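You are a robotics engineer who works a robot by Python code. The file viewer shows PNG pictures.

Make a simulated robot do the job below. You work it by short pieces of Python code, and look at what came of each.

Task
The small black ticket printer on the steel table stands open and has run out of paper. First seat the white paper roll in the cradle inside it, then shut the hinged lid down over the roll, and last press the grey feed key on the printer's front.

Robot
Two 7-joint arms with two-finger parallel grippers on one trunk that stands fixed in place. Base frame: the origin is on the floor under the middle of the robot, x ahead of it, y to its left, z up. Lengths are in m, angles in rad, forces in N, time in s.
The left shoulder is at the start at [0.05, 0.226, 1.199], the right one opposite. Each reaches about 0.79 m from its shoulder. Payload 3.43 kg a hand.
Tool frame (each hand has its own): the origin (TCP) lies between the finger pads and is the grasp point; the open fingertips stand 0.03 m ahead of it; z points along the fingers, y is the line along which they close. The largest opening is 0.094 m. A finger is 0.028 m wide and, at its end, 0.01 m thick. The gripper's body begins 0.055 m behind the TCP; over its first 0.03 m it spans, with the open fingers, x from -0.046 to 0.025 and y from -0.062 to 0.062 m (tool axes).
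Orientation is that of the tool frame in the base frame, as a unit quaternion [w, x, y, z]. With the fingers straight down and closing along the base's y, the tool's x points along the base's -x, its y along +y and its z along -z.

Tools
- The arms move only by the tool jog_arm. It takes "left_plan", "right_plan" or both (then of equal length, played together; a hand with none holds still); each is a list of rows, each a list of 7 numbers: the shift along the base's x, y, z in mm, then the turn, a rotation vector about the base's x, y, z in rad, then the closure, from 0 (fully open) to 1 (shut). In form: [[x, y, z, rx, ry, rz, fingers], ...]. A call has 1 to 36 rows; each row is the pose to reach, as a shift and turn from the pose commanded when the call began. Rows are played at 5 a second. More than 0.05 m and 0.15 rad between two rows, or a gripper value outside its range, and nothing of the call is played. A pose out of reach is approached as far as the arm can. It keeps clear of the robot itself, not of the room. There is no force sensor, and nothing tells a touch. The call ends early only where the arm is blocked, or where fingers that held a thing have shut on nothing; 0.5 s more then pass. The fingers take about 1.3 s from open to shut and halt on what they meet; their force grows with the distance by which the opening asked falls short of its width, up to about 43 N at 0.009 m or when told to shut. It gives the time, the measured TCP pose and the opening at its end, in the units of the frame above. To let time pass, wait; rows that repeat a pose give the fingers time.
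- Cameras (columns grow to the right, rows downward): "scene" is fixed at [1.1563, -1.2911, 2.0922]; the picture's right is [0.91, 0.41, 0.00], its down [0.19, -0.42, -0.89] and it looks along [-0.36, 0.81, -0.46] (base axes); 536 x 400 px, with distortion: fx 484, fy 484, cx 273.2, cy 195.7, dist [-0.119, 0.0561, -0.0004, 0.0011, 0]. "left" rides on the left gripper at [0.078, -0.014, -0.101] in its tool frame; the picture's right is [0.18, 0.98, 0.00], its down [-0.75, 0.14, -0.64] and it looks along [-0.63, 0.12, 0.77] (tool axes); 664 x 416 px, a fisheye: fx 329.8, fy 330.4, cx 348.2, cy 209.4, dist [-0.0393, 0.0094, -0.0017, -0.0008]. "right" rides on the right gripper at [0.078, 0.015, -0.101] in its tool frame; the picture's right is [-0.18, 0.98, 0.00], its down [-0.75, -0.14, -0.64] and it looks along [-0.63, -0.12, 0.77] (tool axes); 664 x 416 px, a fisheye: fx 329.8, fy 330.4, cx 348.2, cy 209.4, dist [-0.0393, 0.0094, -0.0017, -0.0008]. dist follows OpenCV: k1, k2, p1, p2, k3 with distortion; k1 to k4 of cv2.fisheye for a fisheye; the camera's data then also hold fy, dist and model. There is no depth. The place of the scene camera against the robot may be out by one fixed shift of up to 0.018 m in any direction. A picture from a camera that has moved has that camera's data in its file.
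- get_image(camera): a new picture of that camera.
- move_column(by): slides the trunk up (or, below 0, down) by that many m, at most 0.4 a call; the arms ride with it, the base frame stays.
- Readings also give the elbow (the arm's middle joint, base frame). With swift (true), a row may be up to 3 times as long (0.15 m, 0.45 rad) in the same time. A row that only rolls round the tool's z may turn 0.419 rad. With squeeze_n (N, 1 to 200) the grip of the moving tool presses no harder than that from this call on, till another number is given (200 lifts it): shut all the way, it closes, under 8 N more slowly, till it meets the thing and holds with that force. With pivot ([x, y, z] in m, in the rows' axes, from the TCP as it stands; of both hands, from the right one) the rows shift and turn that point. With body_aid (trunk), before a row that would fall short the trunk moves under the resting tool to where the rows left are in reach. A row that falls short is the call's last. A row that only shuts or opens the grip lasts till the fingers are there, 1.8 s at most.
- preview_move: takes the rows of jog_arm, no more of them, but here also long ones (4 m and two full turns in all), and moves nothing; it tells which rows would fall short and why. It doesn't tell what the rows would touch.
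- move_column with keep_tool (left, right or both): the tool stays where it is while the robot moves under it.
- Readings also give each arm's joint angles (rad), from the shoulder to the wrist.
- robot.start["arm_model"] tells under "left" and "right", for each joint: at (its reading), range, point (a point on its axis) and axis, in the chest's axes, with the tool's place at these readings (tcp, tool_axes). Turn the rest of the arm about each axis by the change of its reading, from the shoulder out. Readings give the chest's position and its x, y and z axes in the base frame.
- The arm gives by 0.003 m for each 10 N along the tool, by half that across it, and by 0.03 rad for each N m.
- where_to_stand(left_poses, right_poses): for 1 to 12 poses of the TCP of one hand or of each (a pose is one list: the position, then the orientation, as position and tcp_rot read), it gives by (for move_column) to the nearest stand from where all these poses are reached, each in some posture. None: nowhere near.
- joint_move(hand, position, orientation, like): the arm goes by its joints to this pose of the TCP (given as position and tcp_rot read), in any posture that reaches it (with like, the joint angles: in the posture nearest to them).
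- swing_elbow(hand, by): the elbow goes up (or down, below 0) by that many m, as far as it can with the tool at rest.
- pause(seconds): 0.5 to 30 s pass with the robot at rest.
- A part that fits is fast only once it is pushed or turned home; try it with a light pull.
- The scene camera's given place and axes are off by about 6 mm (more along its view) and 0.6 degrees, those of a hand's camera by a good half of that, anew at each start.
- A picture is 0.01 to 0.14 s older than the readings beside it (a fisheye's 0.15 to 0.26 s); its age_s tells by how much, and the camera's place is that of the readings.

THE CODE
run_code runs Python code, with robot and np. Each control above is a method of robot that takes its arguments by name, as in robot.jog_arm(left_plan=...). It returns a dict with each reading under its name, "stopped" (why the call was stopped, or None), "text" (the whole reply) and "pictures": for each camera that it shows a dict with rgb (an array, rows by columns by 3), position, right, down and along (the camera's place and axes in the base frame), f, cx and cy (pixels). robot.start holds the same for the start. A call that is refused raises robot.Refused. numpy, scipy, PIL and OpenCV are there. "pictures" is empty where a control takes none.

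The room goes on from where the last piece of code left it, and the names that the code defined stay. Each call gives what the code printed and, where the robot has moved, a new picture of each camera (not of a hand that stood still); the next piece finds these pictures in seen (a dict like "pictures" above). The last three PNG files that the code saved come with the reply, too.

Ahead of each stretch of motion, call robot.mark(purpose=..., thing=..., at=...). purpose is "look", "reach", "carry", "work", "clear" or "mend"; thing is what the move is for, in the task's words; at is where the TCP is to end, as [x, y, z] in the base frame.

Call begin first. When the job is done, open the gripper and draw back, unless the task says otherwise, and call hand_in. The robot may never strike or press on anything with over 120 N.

Request:
begin()

```text
The code runs in /workdir/runs/start0.
time: 0.0
left_position: [0.3174, 0.3858, 1.2086]
left_tcp_rot: [0.0, 0.0, 1.0, -0.001]
left_gripper_width: 0.0941
left_joint angles: [0.131, 2.028, 0.253, 1.939, 2.147, -1.738, 0.447]
left_elbow: [0.0508, 0.4941, 1.3407]
right_position: [0.4101, 0.003, 1.2402]
right_tcp_rot: [0.0, 0.001, 1.0, 0.001]
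right_gripper_width: 0.0941
right_joint angles: [2.059, 0.188, -1.456, 1.391, -1.119, 1.841, -1.847]
right_elbow: [0.315, -0.2634, 1.3442]
trunk travel left (down, up): [-0.226, 0.041]
chest position: [-0.0001, -0.0006, 1.1996]
chest axes: [[1.0, 0.0, 0.0], [0.0, 1.0, 0.0], [0.0, 0.0, 1.0]]
at 0 s; pictures: scene, right, left
```

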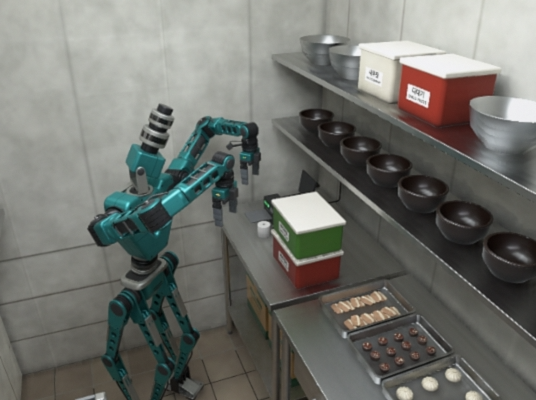

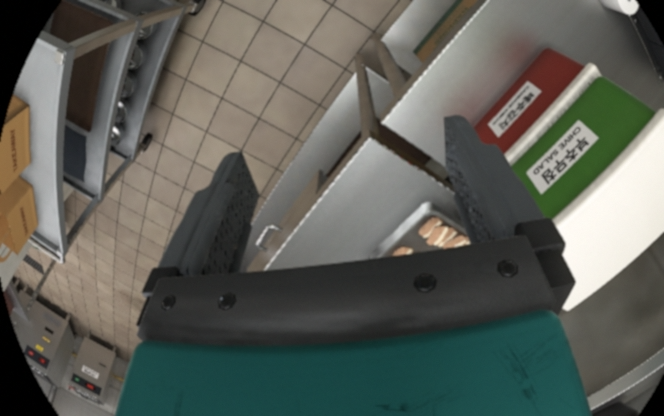

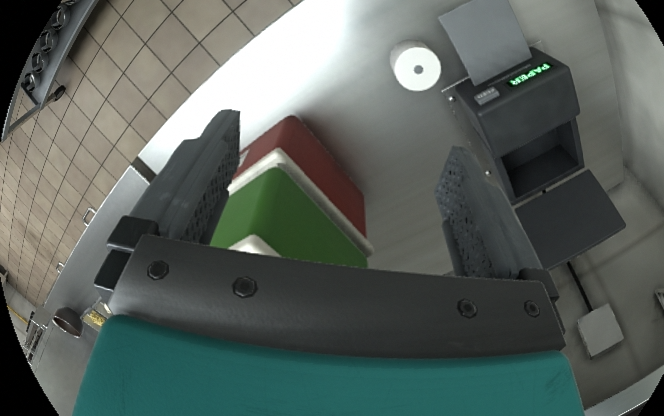

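```python
from PIL import Image
import cv2
print(robot.start.keys())
P=robot.start['pictures']
for k,p in P.items():
    print(k,{a:b for a,b in p.items() if a!='rgb'})
print(robot.start['arm_model'])
def crop(p,box,s,name):
    im=Image.fromarray(p['rgb']).crop(box)
    im=im.resize((im.width*s,im.height*s),Image.BICUBIC); im.save(name)
crop(P['scene'],(200,130,380,310),6,'a.png')
crop(P['left'],(370,0,664,300),4,'b.png')
```

```text
dict_keys(['stopped', 'text', 'time', 'left_position', 'left_tcp_rot', 'left_gripper_width', 'left_joint angles', 'left_elbow', 'right_position', 'right_tcp_rot', 'right_gripper_width', 'right_joint angles', 'right_elbow', 'trunk travel left (down, up)', 'chest position', 'chest axes', 'pictures', 'arm_model'])
scene {'position': array([ 1.1563, -1.2911,  2.0922]), 'right': array([0.9142, 0.4054, 0.    ]), 'down': array([ 0.1853, -0.4179, -0.8894]), 'along': array([-0.3605,  0.8131, -0.4571]), 'f': 484.0, 'cx': 273.2, 'cy': 195.7, 'fy': 484.0, 'dist': array([-0.119 ,  0.0561, -0.0004,  0.0011,  0.    ]), 'model': 'radial', 'age_s': 0.029}
right {'position': array([0.333 , 0.0166, 1.3413]), 'right': array([0.1868, 0.9824, 0.0019]), 'down': array([ 0.7537, -0.1444,  0.6412]), 'along': array([ 0.6302, -0.1184, -0.7674]), 'f': 329.8, 'cx': 348.2, 'cy': 209.4, 'fy': 330.4, 'dist': array([-0.0393,  0.0094, -0.0017, -0.0008]), 'model': 'fisheye', 'age_s': 0.232}
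left {'position': array([0.2412, 0.3717, 1.3099]), 'right': array([-0.1837,  0.983 , -0.0032]), 'down': array([0.7535, 0.143 , 0.6418]), 'along': array([ 0.6313,  0.1154, -0.7669]), 'f': 329.8, 'cx': 348.2, 'cy': 209.4, 'fy': 330.4, 'dist': array([-0.0393,  0.0094, -0.0017, -0.0008]), 'model': 'fisheye', 'age_s': 0.216}
{'left': {'at': [0.13142, 2.0286, 0.25342, 1.93976, 2.14606, -1.73905, 0.44768], 'range': [[-1.15192, 2.96706], [-0.40143, 2.56563], [-2.56563, 2.56563], [0.03491, 2.51327], [-2.86234, 2.86234], [-2.00713, 2.00713], [-3.00197, 3.00197]], 'point': [[0.05, 0.1612, 0.0], [0.05, 0.2256, 0.0], [0.0447, 0.3074, 0.0399], [0.051, 0.4959, 0.1401], [0.1402, 0.4717, 0.1667], [0.3179, 0.3864, 0.2003], [0.3179, 0.3863, 0.1453]], 'axis': [[0.0, -1.0, 0.0], [0.9914, 0.0, 0.1311], [0.0579, -0.897, -0.4382], [0.3623, 0.4279, -0.828], [-0.8886, 0.4268, -0.1682], [-0.4332, -0.9013, 0.0016], [0.0001, 0.0018, 1.0]], 'slides': [False, False, False, False, False, False, False], 'tcp': [0.3179, 0.386, 0.0103], 'tool_axes': [[-1.0, 0.0005, 0.0001], [0.0005, 1.0, -0.0018], [-0.0001, -0.0018, -1.0]]}, 'right': {'at': [2.06036, 0.18797, -1.45508, 1.3912, -1.11911, 1.84132, -1.84638], 'range': [[-1.15192, 2.96706], [-0.40143, 2.56563], [-2.56563, 2.56563], [0.03491, 2.51327], [-2.86234, 2.86234], [-2.00713, 2.00713], [-3.00197, 3.00197]], 'point': [[0.05, -0.1612, 0.0], [0.05, -0.2256, 0.0], [0.129, -0.2427, 0.0421], [0.3156, -0.2629, 0.1441], [0.357, -0.1829, 0.1778], [0.4095, 0.0024, 0.2315], [0.4095, 0.0025, 0.1765]], 'axis': [[0.0, -1.0, 0.0], [0.4702, 0.0, -0.8826], [0.867, -0.1869, 0.4619], [-0.4861, -0.1135, 0.8665], [0.2627, 0.9267, 0.2687], [-0.9621, 0.2727, -0.0002], [0.0006, 0.0014, -1.0]], 'slides': [False, False, False, False, False, False, False], 'tcp': [0.4096, 0.0027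, 0.0415], 'tool_axes': [[-1.0, 0.0007, -0.0006], [0.0007, 1.0, 0.0014], [0.0006, 0.0014, -1.0]]}}
at 0 s; pictures: a.png, b.png
```

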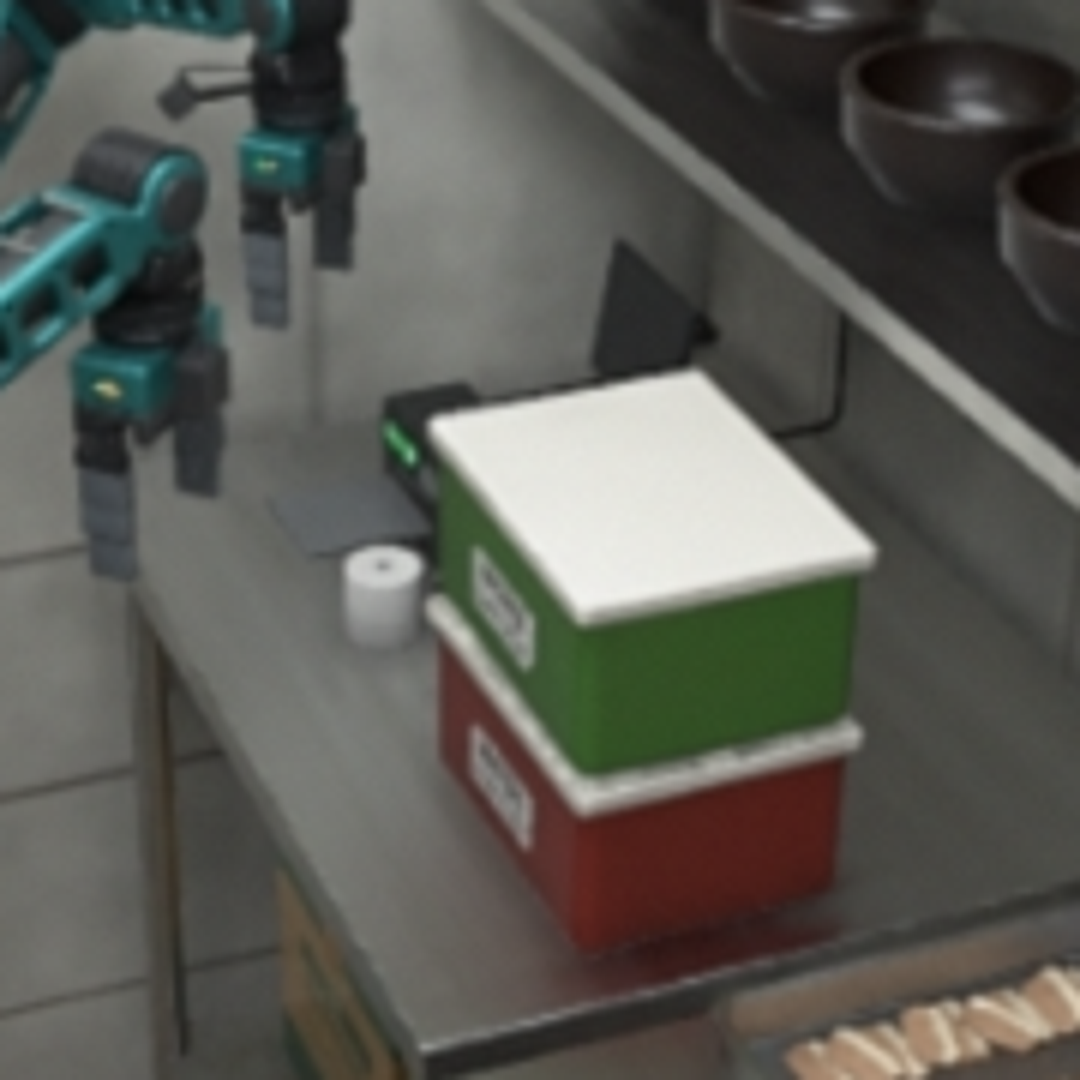

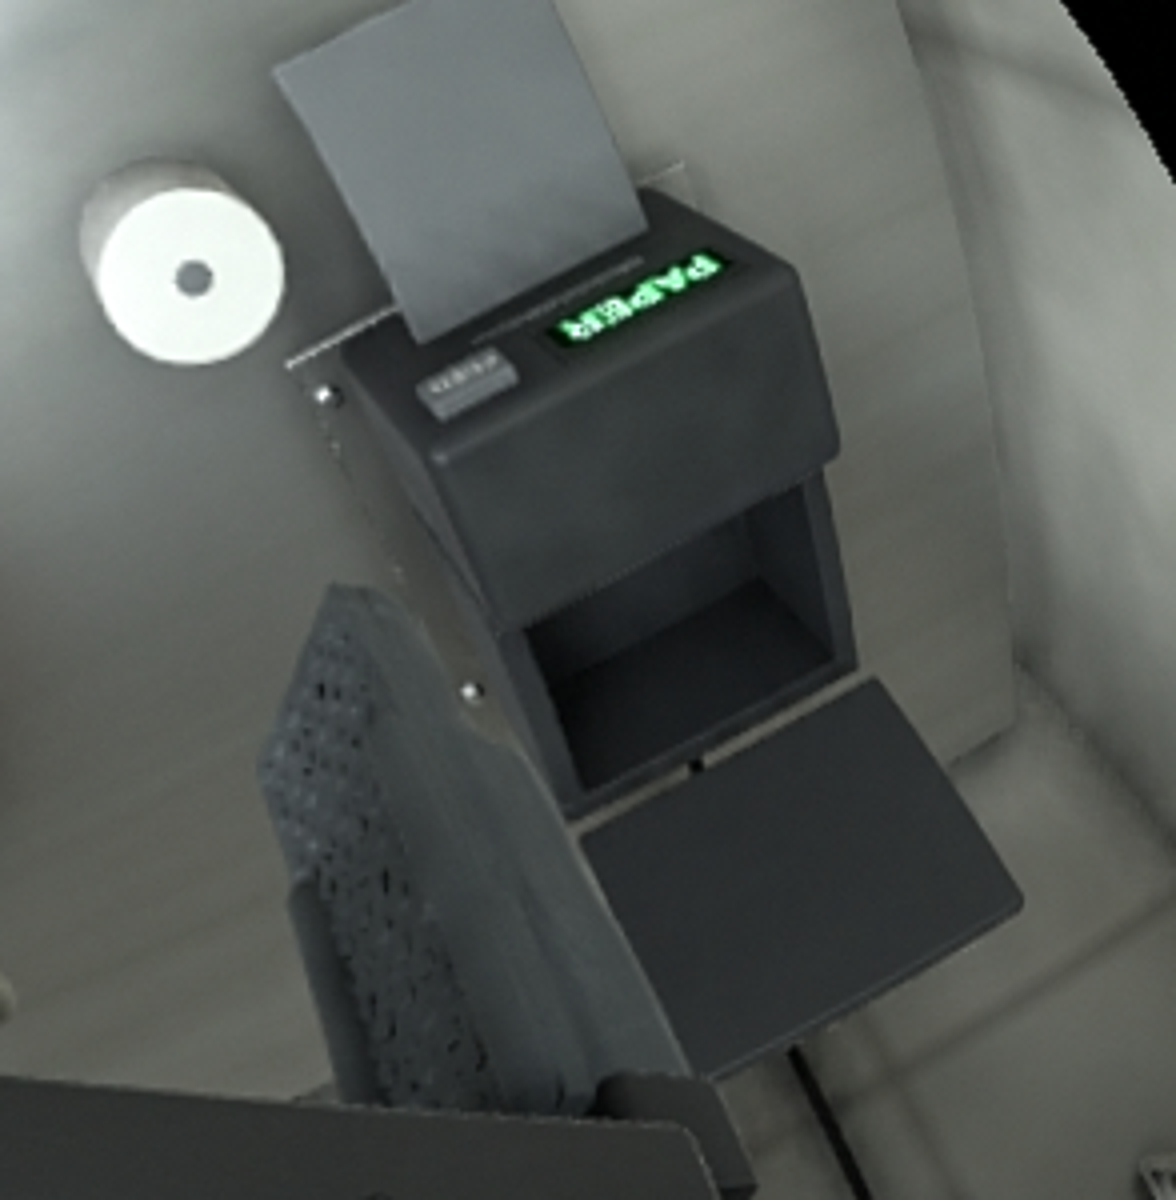

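```python
from scipy.spatial.transform import Rotation as Rot
np.set_printoptions(precision=4,suppress=True)
def KK(p): return np.array([[p['f'],0,p['cx']],[0,p['fy'],p['cy']],[0,0,1.]])
def RR(p):
    M=np.array([p['right'],p['down'],p['along']]).T
    u,s,v=np.linalg.svd(M); return u@v
def ray(p,uv):
    a=np.array(uv,float).reshape(1,1,2)
    if p['model']=='fisheye': n=cv2.fisheye.undistortPoints(a,KK(p),np.array(p['dist']))
    else: n=cv2.undistortPoints(a,KK(p),np.array(p['dist']))
    d=RR(p)@np.array([n[0,0,0],n[0,0,1],1]); return np.array(p['position']),d/np.linalg.norm(d)
def proj(p,X):
    X=np.atleast_2d(X).astype(float); c=(X-p['position'])@RR(p)
    if p['model']=='fisheye': uv,_=cv2.fisheye.projectPoints(c.reshape(-1,1,3),np.zeros(3),np.zeros(3),KK(p),np.array(p['dist']))
    else: uv,_=cv2.projectPoints(c.reshape(-1,1,3),np.zeros(3),np.zeros(3),KK(p),np.array(p['dist']))
    return uv.reshape(-1,2)
def tri(obs):
    A=np.zeros((3,3));b=np.zeros(3)
    for p,uv in obs:
        o,d=ray(p,uv);M=np.eye(3)-np.outer(d,d);A+=M;b+=M@o
    X=np.linalg.solve(A,b)
    return X,[np.round(proj(p,X)[0]-uv,1) for p,uv in obs]
def onz(p,uv,z):
    o,d=ray(p,uv); return o+d*(z-o[2])/d[2]
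def un(box,s,u,v): return (box[0]+(u+.5)/s-.5, box[1]+(v+.5)/s-.5)
S=lambda u,v: un((200,130),6,u,v)
L=lambda u,v: un((370,0),4,u,v)
sc,l0,r0=P['scene'],P['left'],P['right']
print('rolltop',tri([(sc,S(383,565)),(l0,L(194,278))]))
print('lid far top',tri([(sc,S(620,240)),(l0,L(1022,900))]))
print('tray near',tri([(sc,S(308,556)),(l0,L(274,70))]))
print('top front far',tri([(sc,S(386,398)),(l0,L(795,268))]))
print('top back far',tri([(sc,S(468,384)),(l0,L(838,455))]))
print('display',tri([(sc,S(400,443)),(l0,L(640,298))]))
crop(r0,(560,0,664,100),8,'a.png')
```

```text
rolltop (array([0.3246, 0.4678, 0.9448]), [array([-0.4,  0.2]), array([0.6, 1.5])])
lid far top (array([0.3928, 0.7874, 1.0879]), [array([-0.9,  2.8]), array([6.1, 7.9])])
tray near (array([0.257 , 0.476 , 0.9331]), [array([-0.,  0.]), array([0.1, 0.2])])
top front far (array([0.2538, 0.6219, 1.0013]), [array([-0.8,  0.5]), array([1.8, 3.9])])
top back far (array([0.3027, 0.6748, 0.9966]), [array([-1.1,  1.1]), array([2.9, 5.3])])
display (array([0.2832, 0.5861, 0.9838]), [array([-0.7,  0.4]), array([1.5, 3.3])])
at 0 s; pictures: a.png
```

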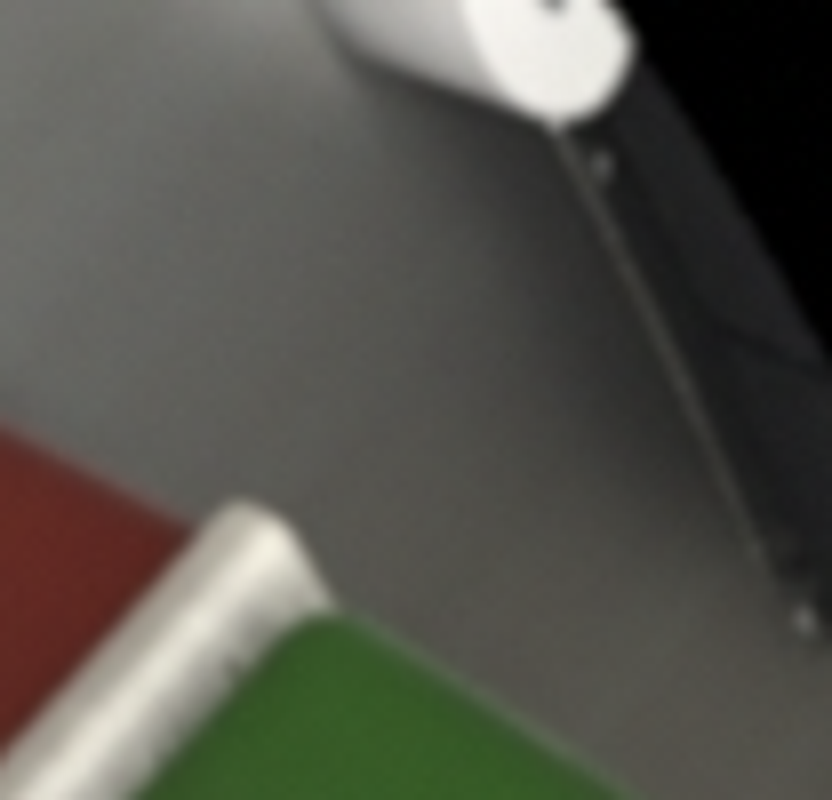

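```python
R8=lambda u,v: un((560,0),8,u,v)
print('roll',tri([(sc,S(383,565)),(l0,L(194,278)),(r0,R8(553,0))]))
print('roll l r',tri([(l0,L(194,278)),(r0,R8(553,0))]))
print('screw1',tri([(l0,L(327,396)),(r0,R8(600,165))]))
print('screw2',tri([(l0,L(473,692)),(r0,R8(805,620))]))
for z in (0.86,0.88,0.9):
    print(z,'rollbottom front',onz(sc,S(385,650),z),'table corner',onz(sc,S(420,1050),z),onz(sc,S(135,585),z),onz(sc,S(1080,880),z))
for uv in [(100,280),(285,272),(190,188),(190,364)]: print(onz(l0,L(*uv),0.945))
for z in (0.99,1.0,1.01):
    pts=[onz(l0,L(*uv),z) for uv in [(437,460),(795,268),(838,455),(503,632)]]
    print(z,np.array(pts),np.linalg.norm(pts[0]-pts[1]),np.linalg.norm(pts[1]-pts[2]))
    d=pts[1]-pts[0];print(np.degrees(np.arctan2(d[1],d[0])));d=pts[2]-pts[1];print(np.degrees(np.arctan2(d[1],d[0])))
for z in (0.98,0.99):
    print(z,np.array([onz(l0,L(*uv),z) for uv in [(524,630),(800,485),(835,658),(585,792),(858,668),(570,820),(875,678),(580,838)]]))
im=l0['rgb'][20:290,420:640].astype(float)/255
im=(np.clip(im*2.2,0,1)**0.7*255).astype(np.uint8)
Image.fromarray(im).resize((220*5,270*5),Image.BICUBIC).save('a.png')
crop(sc,(0,0,536,400),3,'b.png')
```

```text
roll (array([0.331 , 0.4637, 0.9368]), [array([0.5, 2.3]), array([-5.3,  3.8]), array([ 7. , -4.1])])
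roll l r (array([0.3375, 0.4792, 0.902 ]), [array([0.1, 3.7]), array([-1. , -2.8])])
screw1 (array([0.3801, 0.5561, 0.8484]), [array([0.1, 2.1]), array([-0.6, -1.6])])
screw2 (array([0.4968, 0.6753, 0.8442]), [array([0.1, 2. ]), array([-0.6, -1.5])])
0.86 rollbottom front [0.3217 0.48   0.86  ] table corner [0.5472 0.0476 0.86  ] [0.0908 0.4869 0.86  ] [0.8986 0.4009 0.86  ]
0.88 rollbottom front [0.3353 0.4512 0.88  ] table corner [0.5571 0.0259 0.88  ] [0.1081 0.4581 0.88  ] [0.9028 0.3735 0.88  ]
0.9 rollbottom front [0.3488 0.4225 0.9   ] table corner [0.567  0.0042 0.9   ] [0.1254 0.4292 0.9   ] [0.907 0.346 0.9  ]
[0.3302 0.4404 0.945 ]
[0.3141 0.4921 0.945 ]
[0.2969 0.4585 0.945 ]
[0.3493 0.4725 0.945 ]
0.99 [[0.3445 0.536  0.99  ]
 [0.251  0.6263 0.99  ]
 [0.2991 0.6723 0.99  ]
 [0.3915 0.5794 0.99  ]] 0.1299518903789423 0.06657951258317046
136.00514376090172
43.70314261650655
1.0 [[0.3413 0.5309 1.    ]
 [0.2507 0.6184 1.    ]
 [0.2973 0.6629 1.    ]
 [0.3868 0.5729 1.    ]] 0.1258896243464652 0.06449825242114575
136.0051437609017
43.703142616506526
1.01 [[0.338  0.5258 1.01  ]
 [0.2504 0.6104 1.01  ]
 [0.2955 0.6535 1.01  ]
 [0.3821 0.5664 1.01  ]] 0.12182735831398811 0.0624169922591211
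136.00514376090172
43.703142616506575
0.98 [[0.3937 0.5929 0.98  ]
 [0.3159 0.6715 0.98  ]
 [0.37   0.7262 0.98  ]
 [0.448  0.6477 0.98  ]
 [0.3706 0.7404 0.98  ]
 [0.4608 0.648  0.98  ]
 [0.3721 0.7521 0.98  ]
 [0.4676 0.6567 0.98  ]]
0.99 [[0.3891 0.5862 0.99  ]
 [0.3136 0.6625 0.99  ]
 [0.3661 0.7155 0.99  ]
 [0.4418 0.6393 0.99  ]
 [0.3667 0.7293 0.99  ]
 [0.4541 0.6396 0.99  ]
 [0.3681 0.7406 0.99  ]
 [0.4607 0.648  0.99  ]]
at 0 s; pictures: a.png, b.png
```

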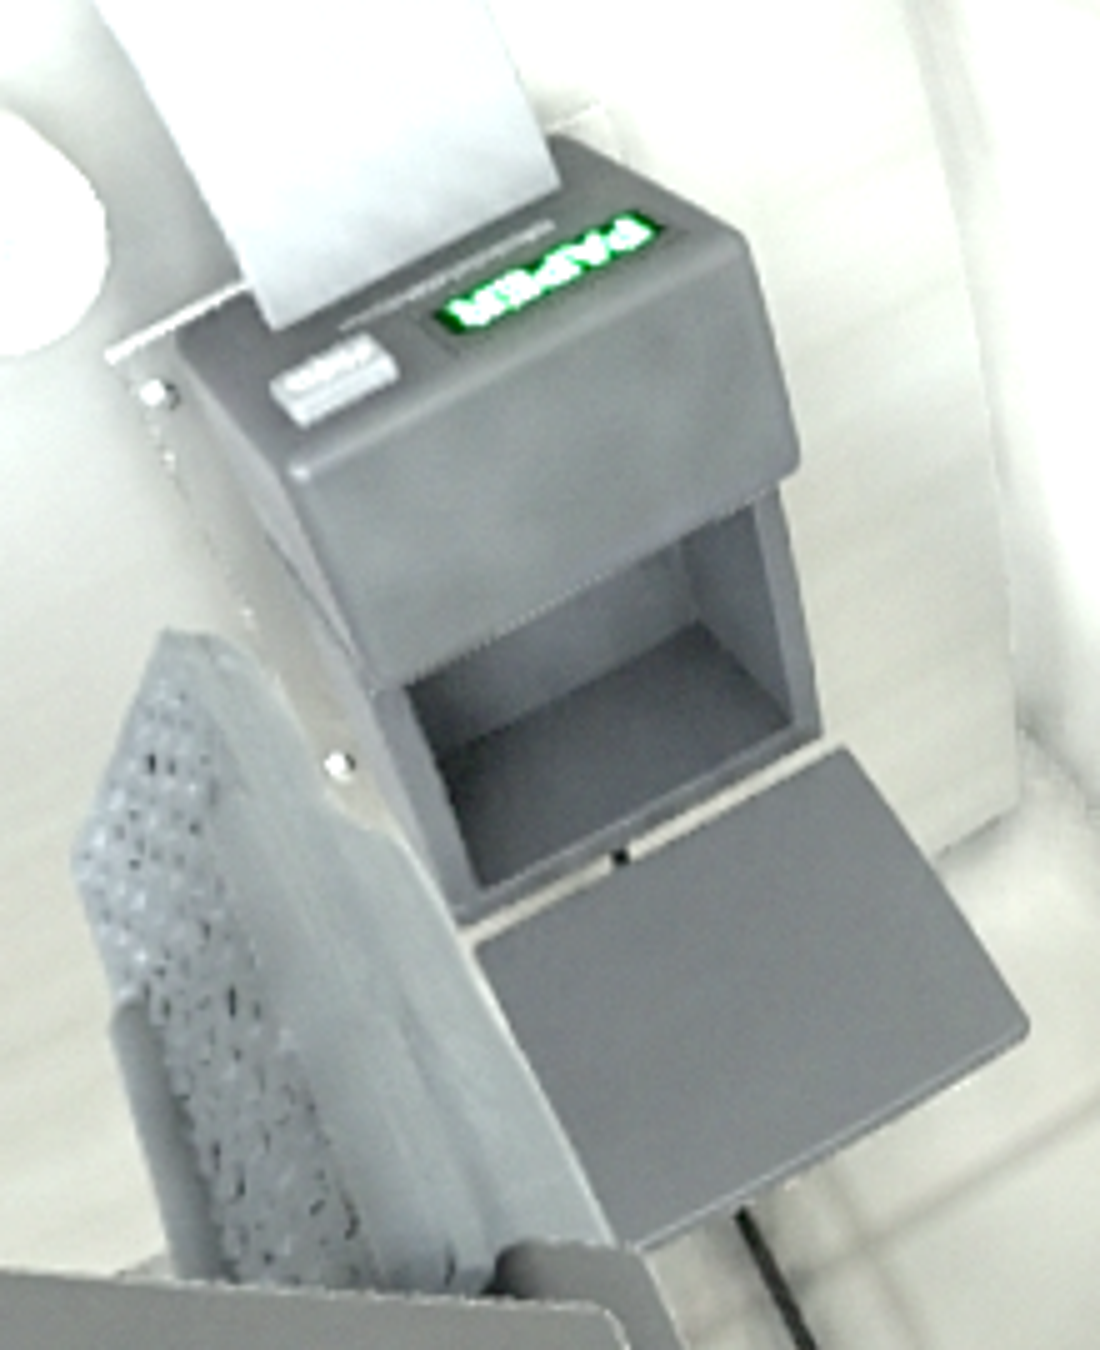

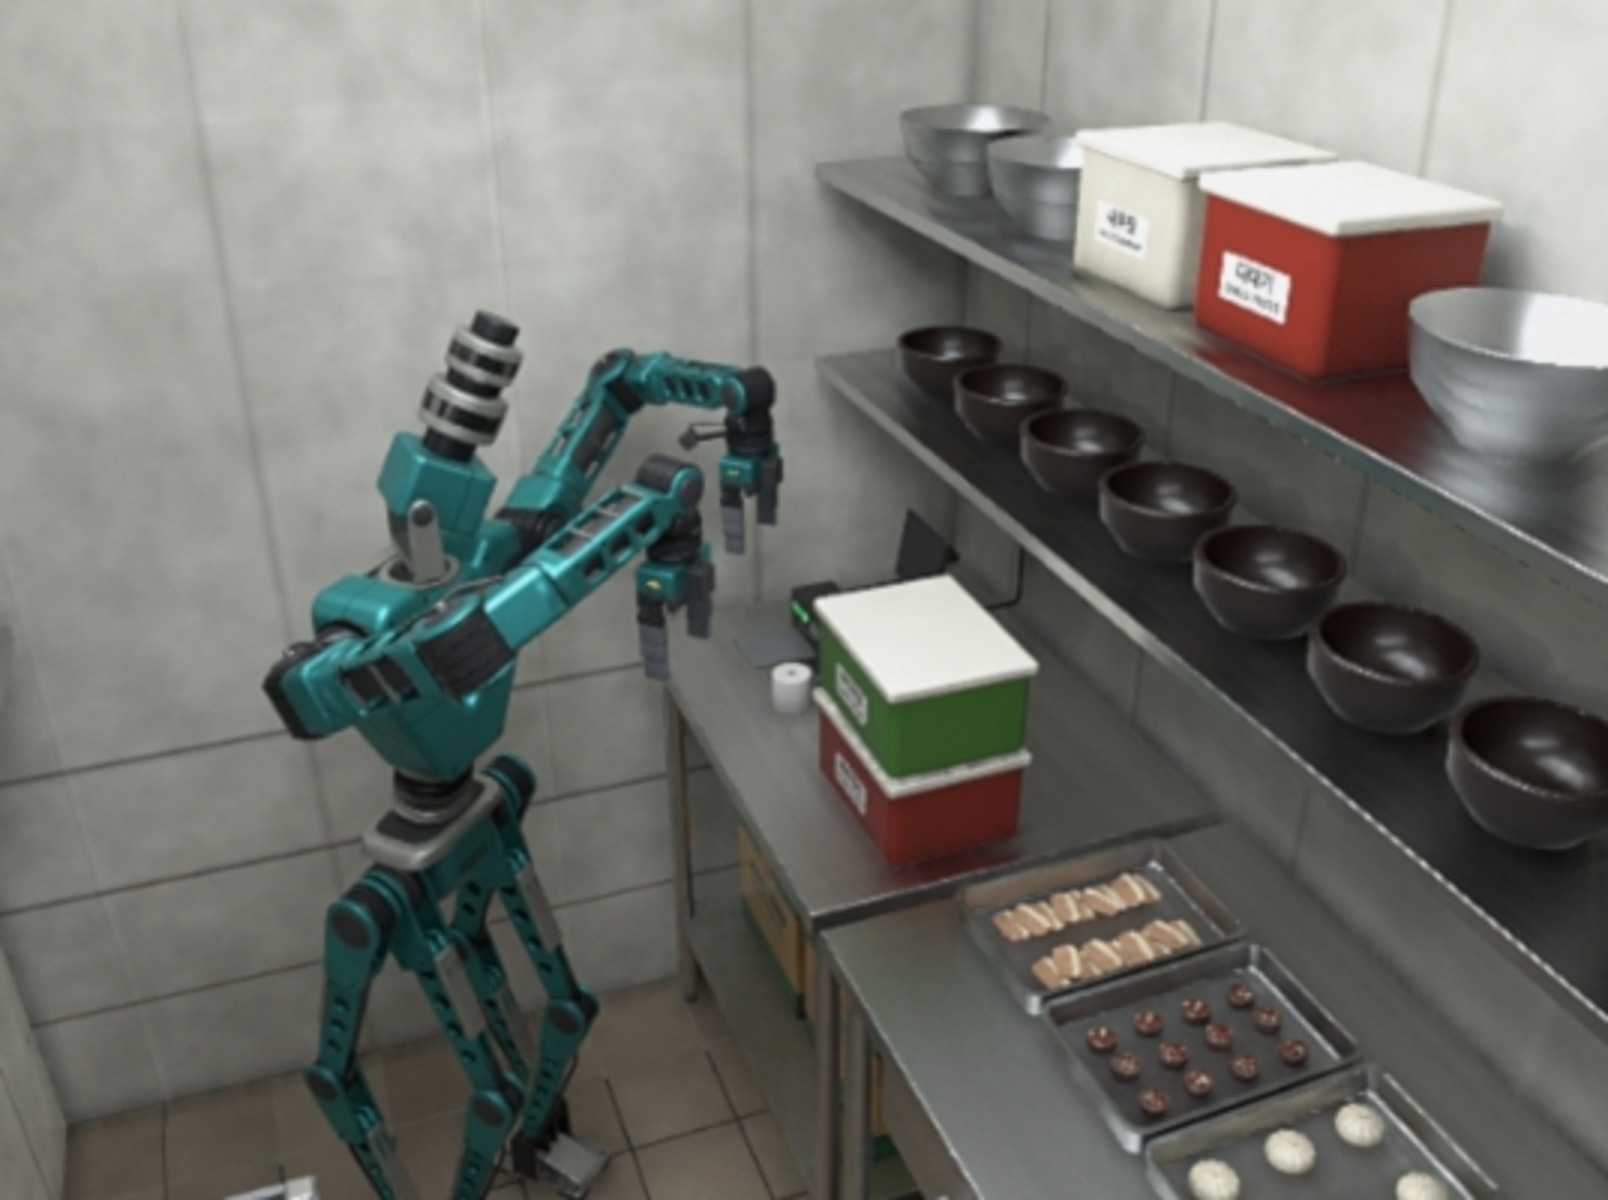

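```python
from PIL import ImageDraw
def Q(q): return Rot.from_quat([q[1],q[2],q[3],q[0]])
def toq(R): 
    q=R.as_quat(); return [q[3],q[0],q[1],q[2]]
st=robot.start
def overlay(p,box,s,name,pts=(),segs=(),gain=1,gam=1):
    a=p['rgb'].astype(float)/255; a=(np.clip(a*gain,0,1)**gam*255).astype(np.uint8)
    im=Image.fromarray(a).crop(box); im=im.resize((im.width*s,im.height*s),Image.BICUBIC); d=ImageDraw.Draw(im)
    f=lambda X:[tuple((uv+.5-np.array(box[:2]))*s-.5) for uv in proj(p,X)]
    if len(pts):
        for u,v in f(np.array(pts)): d.ellipse([u-3,v-3,u+3,v+3],outline=(255,0,0))
    for a,b in segs: d.line(f(np.linspace(a,b,12)),fill=(255,255,0))
    im.save(name)
pts=[]
for h in('left','right'):
    R=Q(st[h+'_tcp_rot']);t=np.array(st[h+'_position'])
    for sy in(-1,1):
        for x in(-.014,.014):
            for y in(.047,.057): pts.append(t+R.apply([x,sy*y,.03]))
    pts.append(t+R.apply([0,0,-.19]));pts.append(P[h]['position']);pts.append(st[h+'_elbow'])
overlay(sc,(170,105,290,240),9,'a.png',pts)
overlay(l0,(0,0,664,416),2,'b.png',pts[:8])
overlay(r0,(0,0,664,416),2,'c.png',pts[11:19])
```

```text
at 0 s; pictures: a.png, b.png, c.png
```

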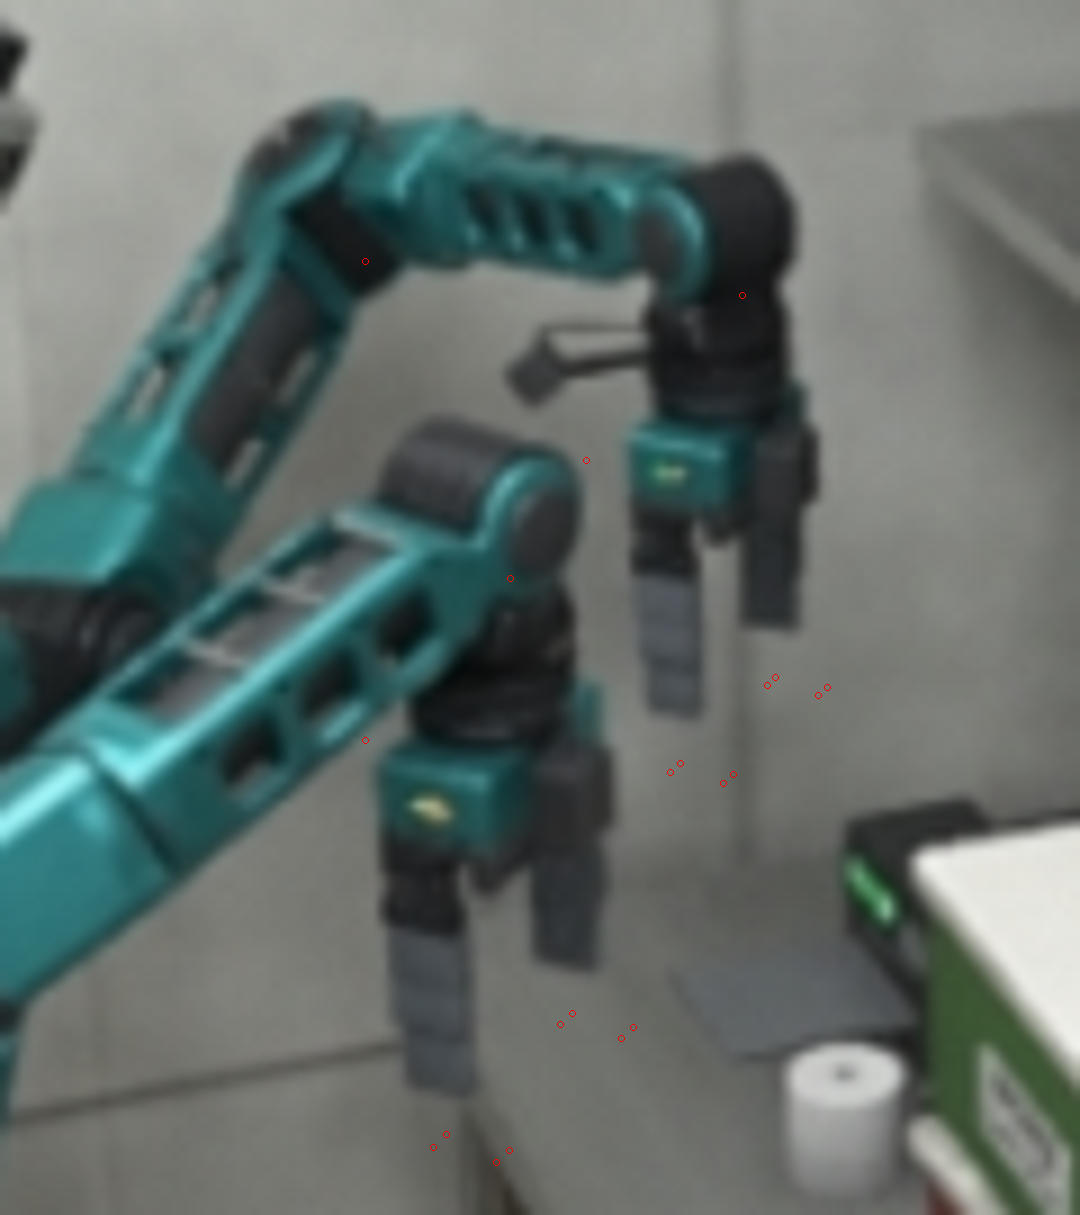

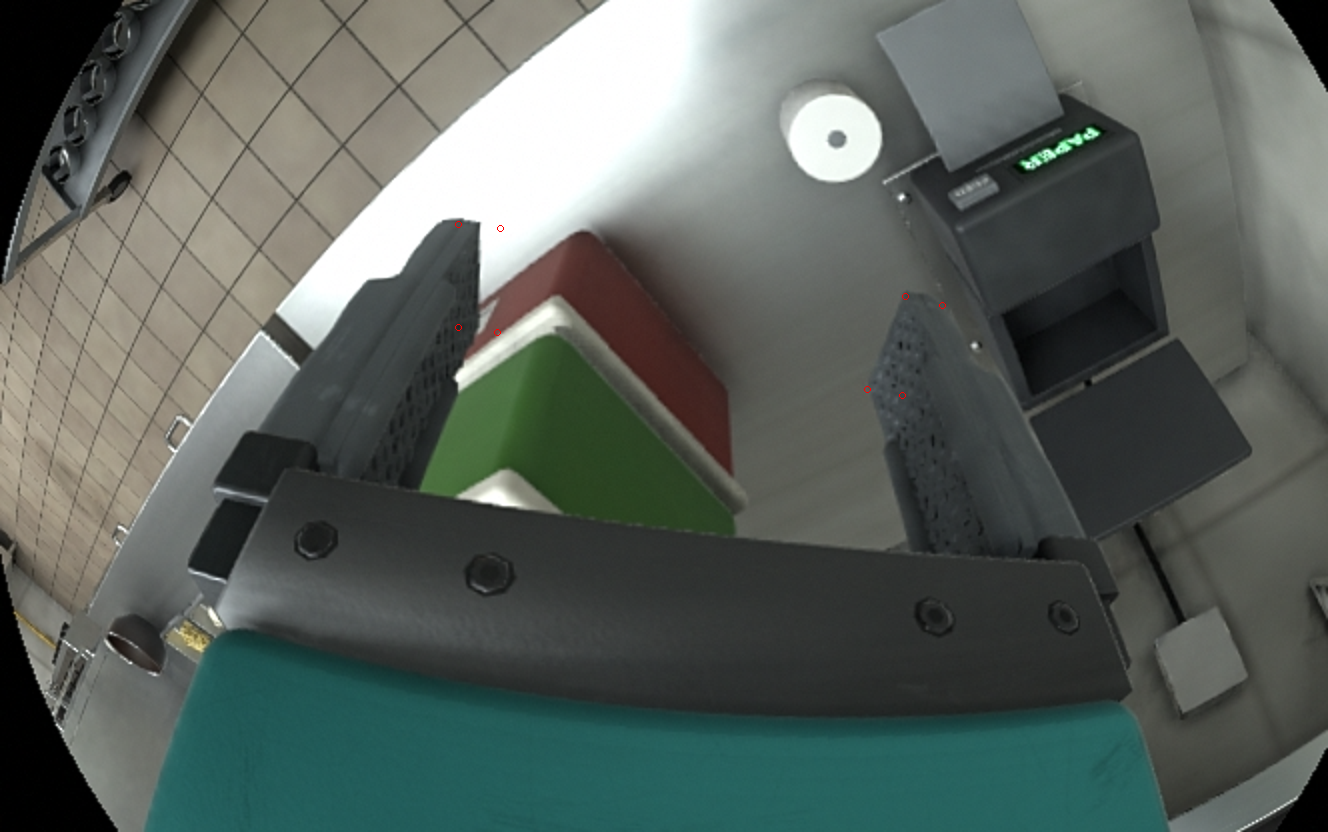

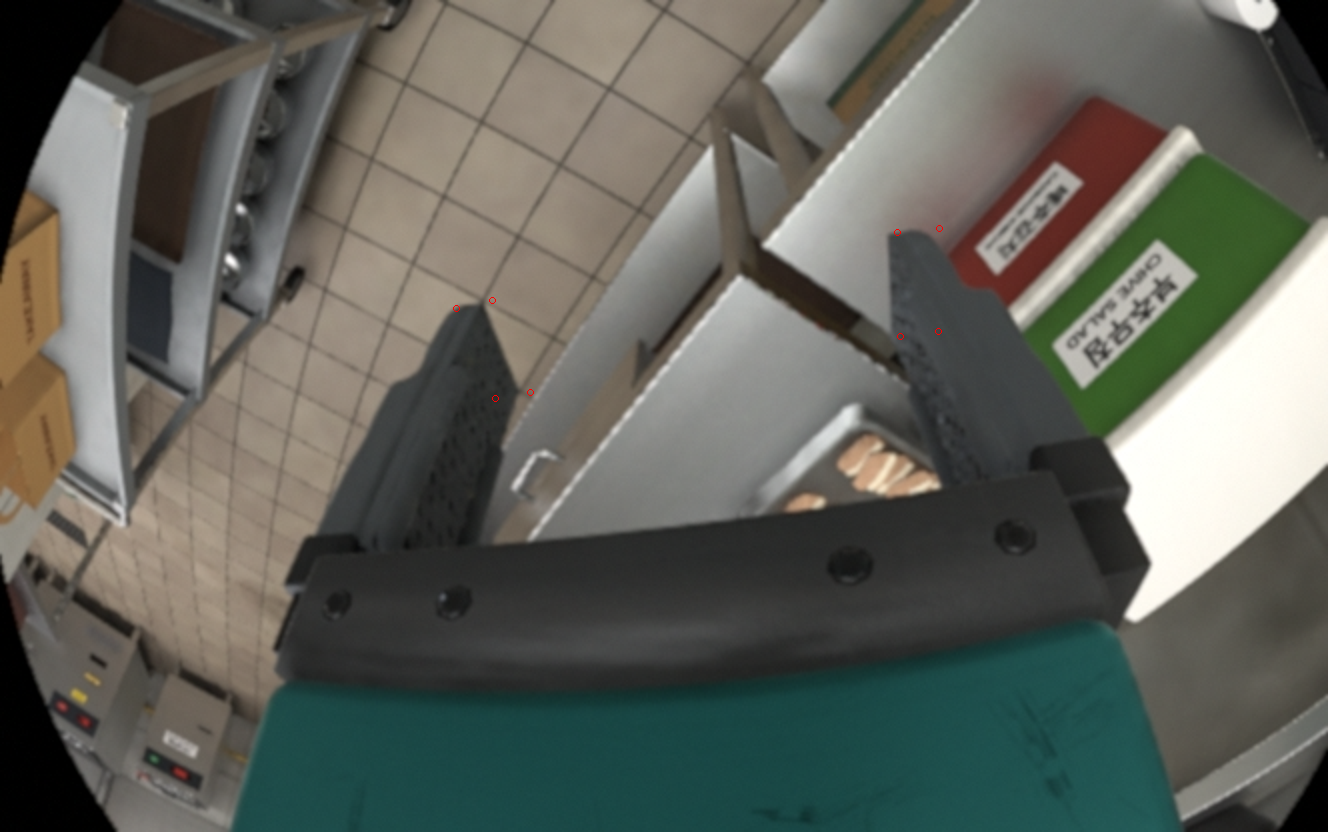

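```python
from scipy.optimize import least_squares
def adj(p,x):
    q=dict(p);R=Rot.from_rotvec(x[3:6]).as_matrix()@RR(p)
    q['position']=np.array(p['position'])+x[:3];q['right'],q['down'],q['along']=R.T;return q
S9=lambda u,v: un((170,105),9,u,v)
def tp(h,p): return np.array(st[h+'_position'])+Q(st[h+'_tcp_rot']).apply(p)
known=[(tp('left',[0,-.056,.03]),S9(674,716)),(tp('left',[0,.048,.03]),S9(773,628)),(tp('right',[0,-.056,.03]),S9(441,1091)),(tp('right',[0,.048,.03]),S9(566,966))]
def res(x):
    q=adj(sc,x);r=[(proj(q,X)[0]-uv)/0.4 for X,uv in known]
    return np.concatenate(r+[x[:3]/.012,x[3:]/.007])
xs=least_squares(res,np.zeros(6)).x;print(xs);sc2=adj(sc,xs)
A=np.radians(45);RP=Rot.from_euler('z',A)
U=lambda X:RP.inv().apply(X);B=lambda X:RP.apply(X)
for n,a,b in [('roll',S(383,565),L(194,278)),('lid far top',S(620,240),L(1022,900)),('tray near',S(308,556),L(274,70)),('top front far',S(386,398),L(795,268)),('top back far',S(468,384),L(838,455)),('display',S(400,443),L(640,298))]:
    X,e=tri([(sc2,a),(l0,b)]);print(n,X,U(X),e)
X,e=tri([(sc2,S(383,565)),(l0,L(194,278)),(r0,R8(553,0))]);print(X,U(X),e)
H=lambda u,v: un((0,0),2,u,v);S3=lambda u,v: un((0,0),3,u,v)
X,e=tri([(sc2,S(420,1048)),(l0,H(276,312)),(r0,H(765,243))]);print('table corner',X,U(X),e)
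X,e=tri([(sc2,S(430,420)),(l0,H(507,472)),(r0,H(1322,220))]);print('green lid corner',X,U(X),e);zt=X[2]
print('green lid',[U(onz(sc2,S(*uv),zt)) for uv in [(430,420),(695,370),(877,548),(582,615)]])
print('table far corner',U(onz(l0,H(1248,362),.85)),U(onz(l0,H(1190,5),.85)),U(onz(l0,H(605,2),.85)))
# shelf front edge: line along v; intersect in the u-z plane
def uz(p,uv):
    o,d=ray(p,uv);return U(o),U(d)
for a in [S3(820,365),S3(1150,635)]:
  o1,d1=uz(sc2,a)
  for z in (1.2,1.25,1.3,1.35): print('shelf',o1+d1*(z-o1[2])/d1[2])
for b in [H(1175,800),H(1325,735),H(1230,830),H(1325,780)]:
  o1,d1=uz(l0,b);print(o1,d1,[o1+d1*(u-o1[0])/d1[0] for u in (.7,.75,.8,1.0)])
```

```text
[ 0.0055  0.0014 -0.0096 -0.0084 -0.0047 -0.0022]
roll [0.3327 0.4774 0.9062] [0.5728 0.1023 0.9062] [array([-0.2,  0.1]), array([0.4, 0.8])]
lid far top [0.4016 0.8098 1.0591] [0.8566 0.2886 1.0591] [array([-0. ,  0.1]), array([0.3, 0.4])]
tray near [0.2603 0.4889 0.8905] [0.5297 0.1617 0.8905] [array([-0.4,  0.1]), array([0.6, 1.4])]
top front far [0.2526 0.6589 0.9498] [0.6446 0.2873 0.9498] [array([-0.1,  0.1]), array([0.2, 0.4])]
top back far [0.3062 0.7092 0.9507] [0.718  0.2849 0.9507] [array([ 0., -0.]), array([-0., -0.])]
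display [0.2863 0.6132 0.9372] [0.636  0.2312 0.9372] [array([-0.1,  0.1]), array([0.2, 0.4])]
[0.3361 0.4764 0.907 ] [0.5745 0.0992 0.907 ] [array([0.3, 0.2]), array([-0.9,  3.2]), array([-0.1, -3.3])]
table corner [0.5651 0.0288 0.8487] [ 0.42   -0.3793  0.8487] [array([-0.3, -0.2]), array([0.9, 0. ]), array([-0.7,  0.7])]
green lid corner [0.4406 0.3274 1.1244] [ 0.5431 -0.08    1.1244] [array([-0.1,  1.7]), array([-1.3,  3.9]), array([ 4.8, -0.9])]
green lid [array([ 0.5491, -0.0659,  1.1244]), array([ 0.7549, -0.0636,  1.1244]), array([ 0.7558, -0.3335,  1.1244]), array([ 0.5453, -0.3388,  1.1244])]
table far corner [1.0337 0.4411 0.85  ] [0.6169 0.4406 0.85  ] [0.4175 0.0272 0.85  ]
shelf [0.837  0.6568 1.2   ]
shelf [0.7845 0.5214 1.25  ]
shelf [0.732 0.386 1.3  ]
shelf [0.6794 0.2506 1.35  ]
shelf [ 0.8522 -0.4331  1.2   ]
shelf [ 0.7988 -0.5067  1.25  ]
shelf [ 0.7454 -0.5804  1.3   ]
shelf [ 0.692  -0.6541  1.35  ]
[0.4334 0.0923 1.3099] [ 0.9881  0.0969 -0.1196] [array([0.7   , 0.1184, 1.2776]), array([0.75  , 0.1233, 1.2716]), array([0.8   , 0.1282, 1.2655]), array([1.    , 0.1478, 1.2413])]
[0.4334 0.0923 1.3099] [ 0.942   0.3241 -0.0869] [array([0.7   , 0.184 , 1.2853]), array([0.75  , 0.2012, 1.2807]), array([0.8   , 0.2184, 1.2761]), array([1.    , 0.2872, 1.2576])]
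[0.4334 0.0923 1.3099] [ 0.9862  0.1613 -0.0381] [array([0.7   , 0.1359, 1.2996]), array([0.75  , 0.1441, 1.2977]), array([0.8   , 0.1522, 1.2957]), array([1.    , 0.1849, 1.288 ])]
[0.4334 0.0923 1.3099] [ 0.9517  0.3057 -0.0285] [array([0.7   , 0.1779, 1.3019]), array([0.75  , 0.194 , 1.3004]), array([0.8   , 0.2101, 1.2989]), array([1.    , 0.2743, 1.2929])]
at 0 s; pictures: none, as the robot has not moved
```

```python
L5=lambda u,v: un((420,20),5,u,v)
def onp(p,uv,ax,val):
    o,d=uz(p,uv);return o+d*(val-o[ax])/d[ax]
print('top',np.array([onp(l0,L5(*uv),2,.95) for uv in [(293,470),(747,232),(802,470),(375,690)]]))
for z in(.94,.93):
  print('rim',np.array([onp(l0,L5(*uv),2,z) for uv in [(405,688),(752,505),(793,724),(482,888),(822,735),(462,925),(778,487)]]))
vv=onp(l0,L5(793,724),2,.94)
print('floor corner',onp(l0,L5(700,622),1,vv[1]),onp(l0,L5(700,622),0,vv[0]),onp(l0,L5(440,765),0,vv[0]))
print('floor edge',onp(l0,L5(680,545),1,vv[1]))
print('lid bottom',onp(l0,L5(843,745),1,.286),onp(l0,L5(473,948),1,.14),'top',onp(l0,L5(1030,1022),1,.286),onp(l0,L5(625,1245),1,.14))
print('key',np.array([onp(l0,L5(*uv),0,.635) for uv in [(272,385),(372,335),(388,358),(290,405)]]),onp(l0,L5(303,428),0,.643),onp(l0,L5(400,375),0,.643))
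print('tray',onp(l0,L5(275,330),0,.643),onp(l0,L5(560,185),0,.643))
print('base front',onp(l0,L5(178,335),2,.853),onp(l0,L5(560,132),2,.853))
print('roll',np.array([onp(l0,L(*uv),2,.907) for uv in [(100,280),(285,272),(190,188),(190,364),(194,278)]]))
overlay(l0,(480,100,630,280),7,'a.png',gain=3,gam=.8)
overlay(sc2,(245,155,345,255),11,'b.png',gain=2,gam=.8)
```

```text
top [[0.6446 0.1406 0.95  ]
 [0.6433 0.2883 0.95  ]
 [0.7197 0.2868 0.95  ]
 [0.7175 0.1369 0.95  ]]
rim [[0.7297 0.1467 0.94  ]
 [0.7302 0.2715 0.94  ]
 [0.817  0.2708 0.94  ]
 [0.8155 0.1475 0.94  ]
 [0.8281 0.2818 0.94  ]
 [0.8264 0.1371 0.94  ]
 [0.729  0.2822 0.94  ]]
rim [[0.7378 0.1481 0.93  ]
 [0.7382 0.2764 0.93  ]
 [0.8273 0.2756 0.93  ]
 [0.8258 0.149  0.93  ]
 [0.8388 0.2869 0.93  ]
 [0.837  0.1383 0.93  ]
 [0.7369 0.2873 0.93  ]]
floor corner [0.8173 0.2708 0.8748] [0.817  0.2706 0.8752] [0.817  0.1577 0.8773]
floor edge [0.7838 0.2708 0.8738]
lid bottom [0.8294 0.286  0.9473] [0.8565 0.14   0.9236] top [0.8483 0.286  1.0628] [0.8486 0.14   1.0607]
key [[0.635  0.1491 0.923 ]
 [0.635  0.1801 0.924 ]
 [0.635  0.1783 0.939 ]
 [0.635  0.149  0.9371]] [0.643  0.1497 0.9364] [0.643  0.1804 0.9353]
tray [0.643  0.1637 0.8785] [0.643  0.2668 0.8783]
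base front [0.6419 0.1397 0.853 ] [0.6393 0.284  0.853 ]
roll [[0.5565 0.0764 0.907 ]
 [0.5843 0.1293 0.907 ]
 [0.5447 0.1165 0.907 ]
 [0.5965 0.0866 0.907 ]
 [0.5713 0.1024 0.907 ]]
at 0 s; pictures: a.png, b.png
```

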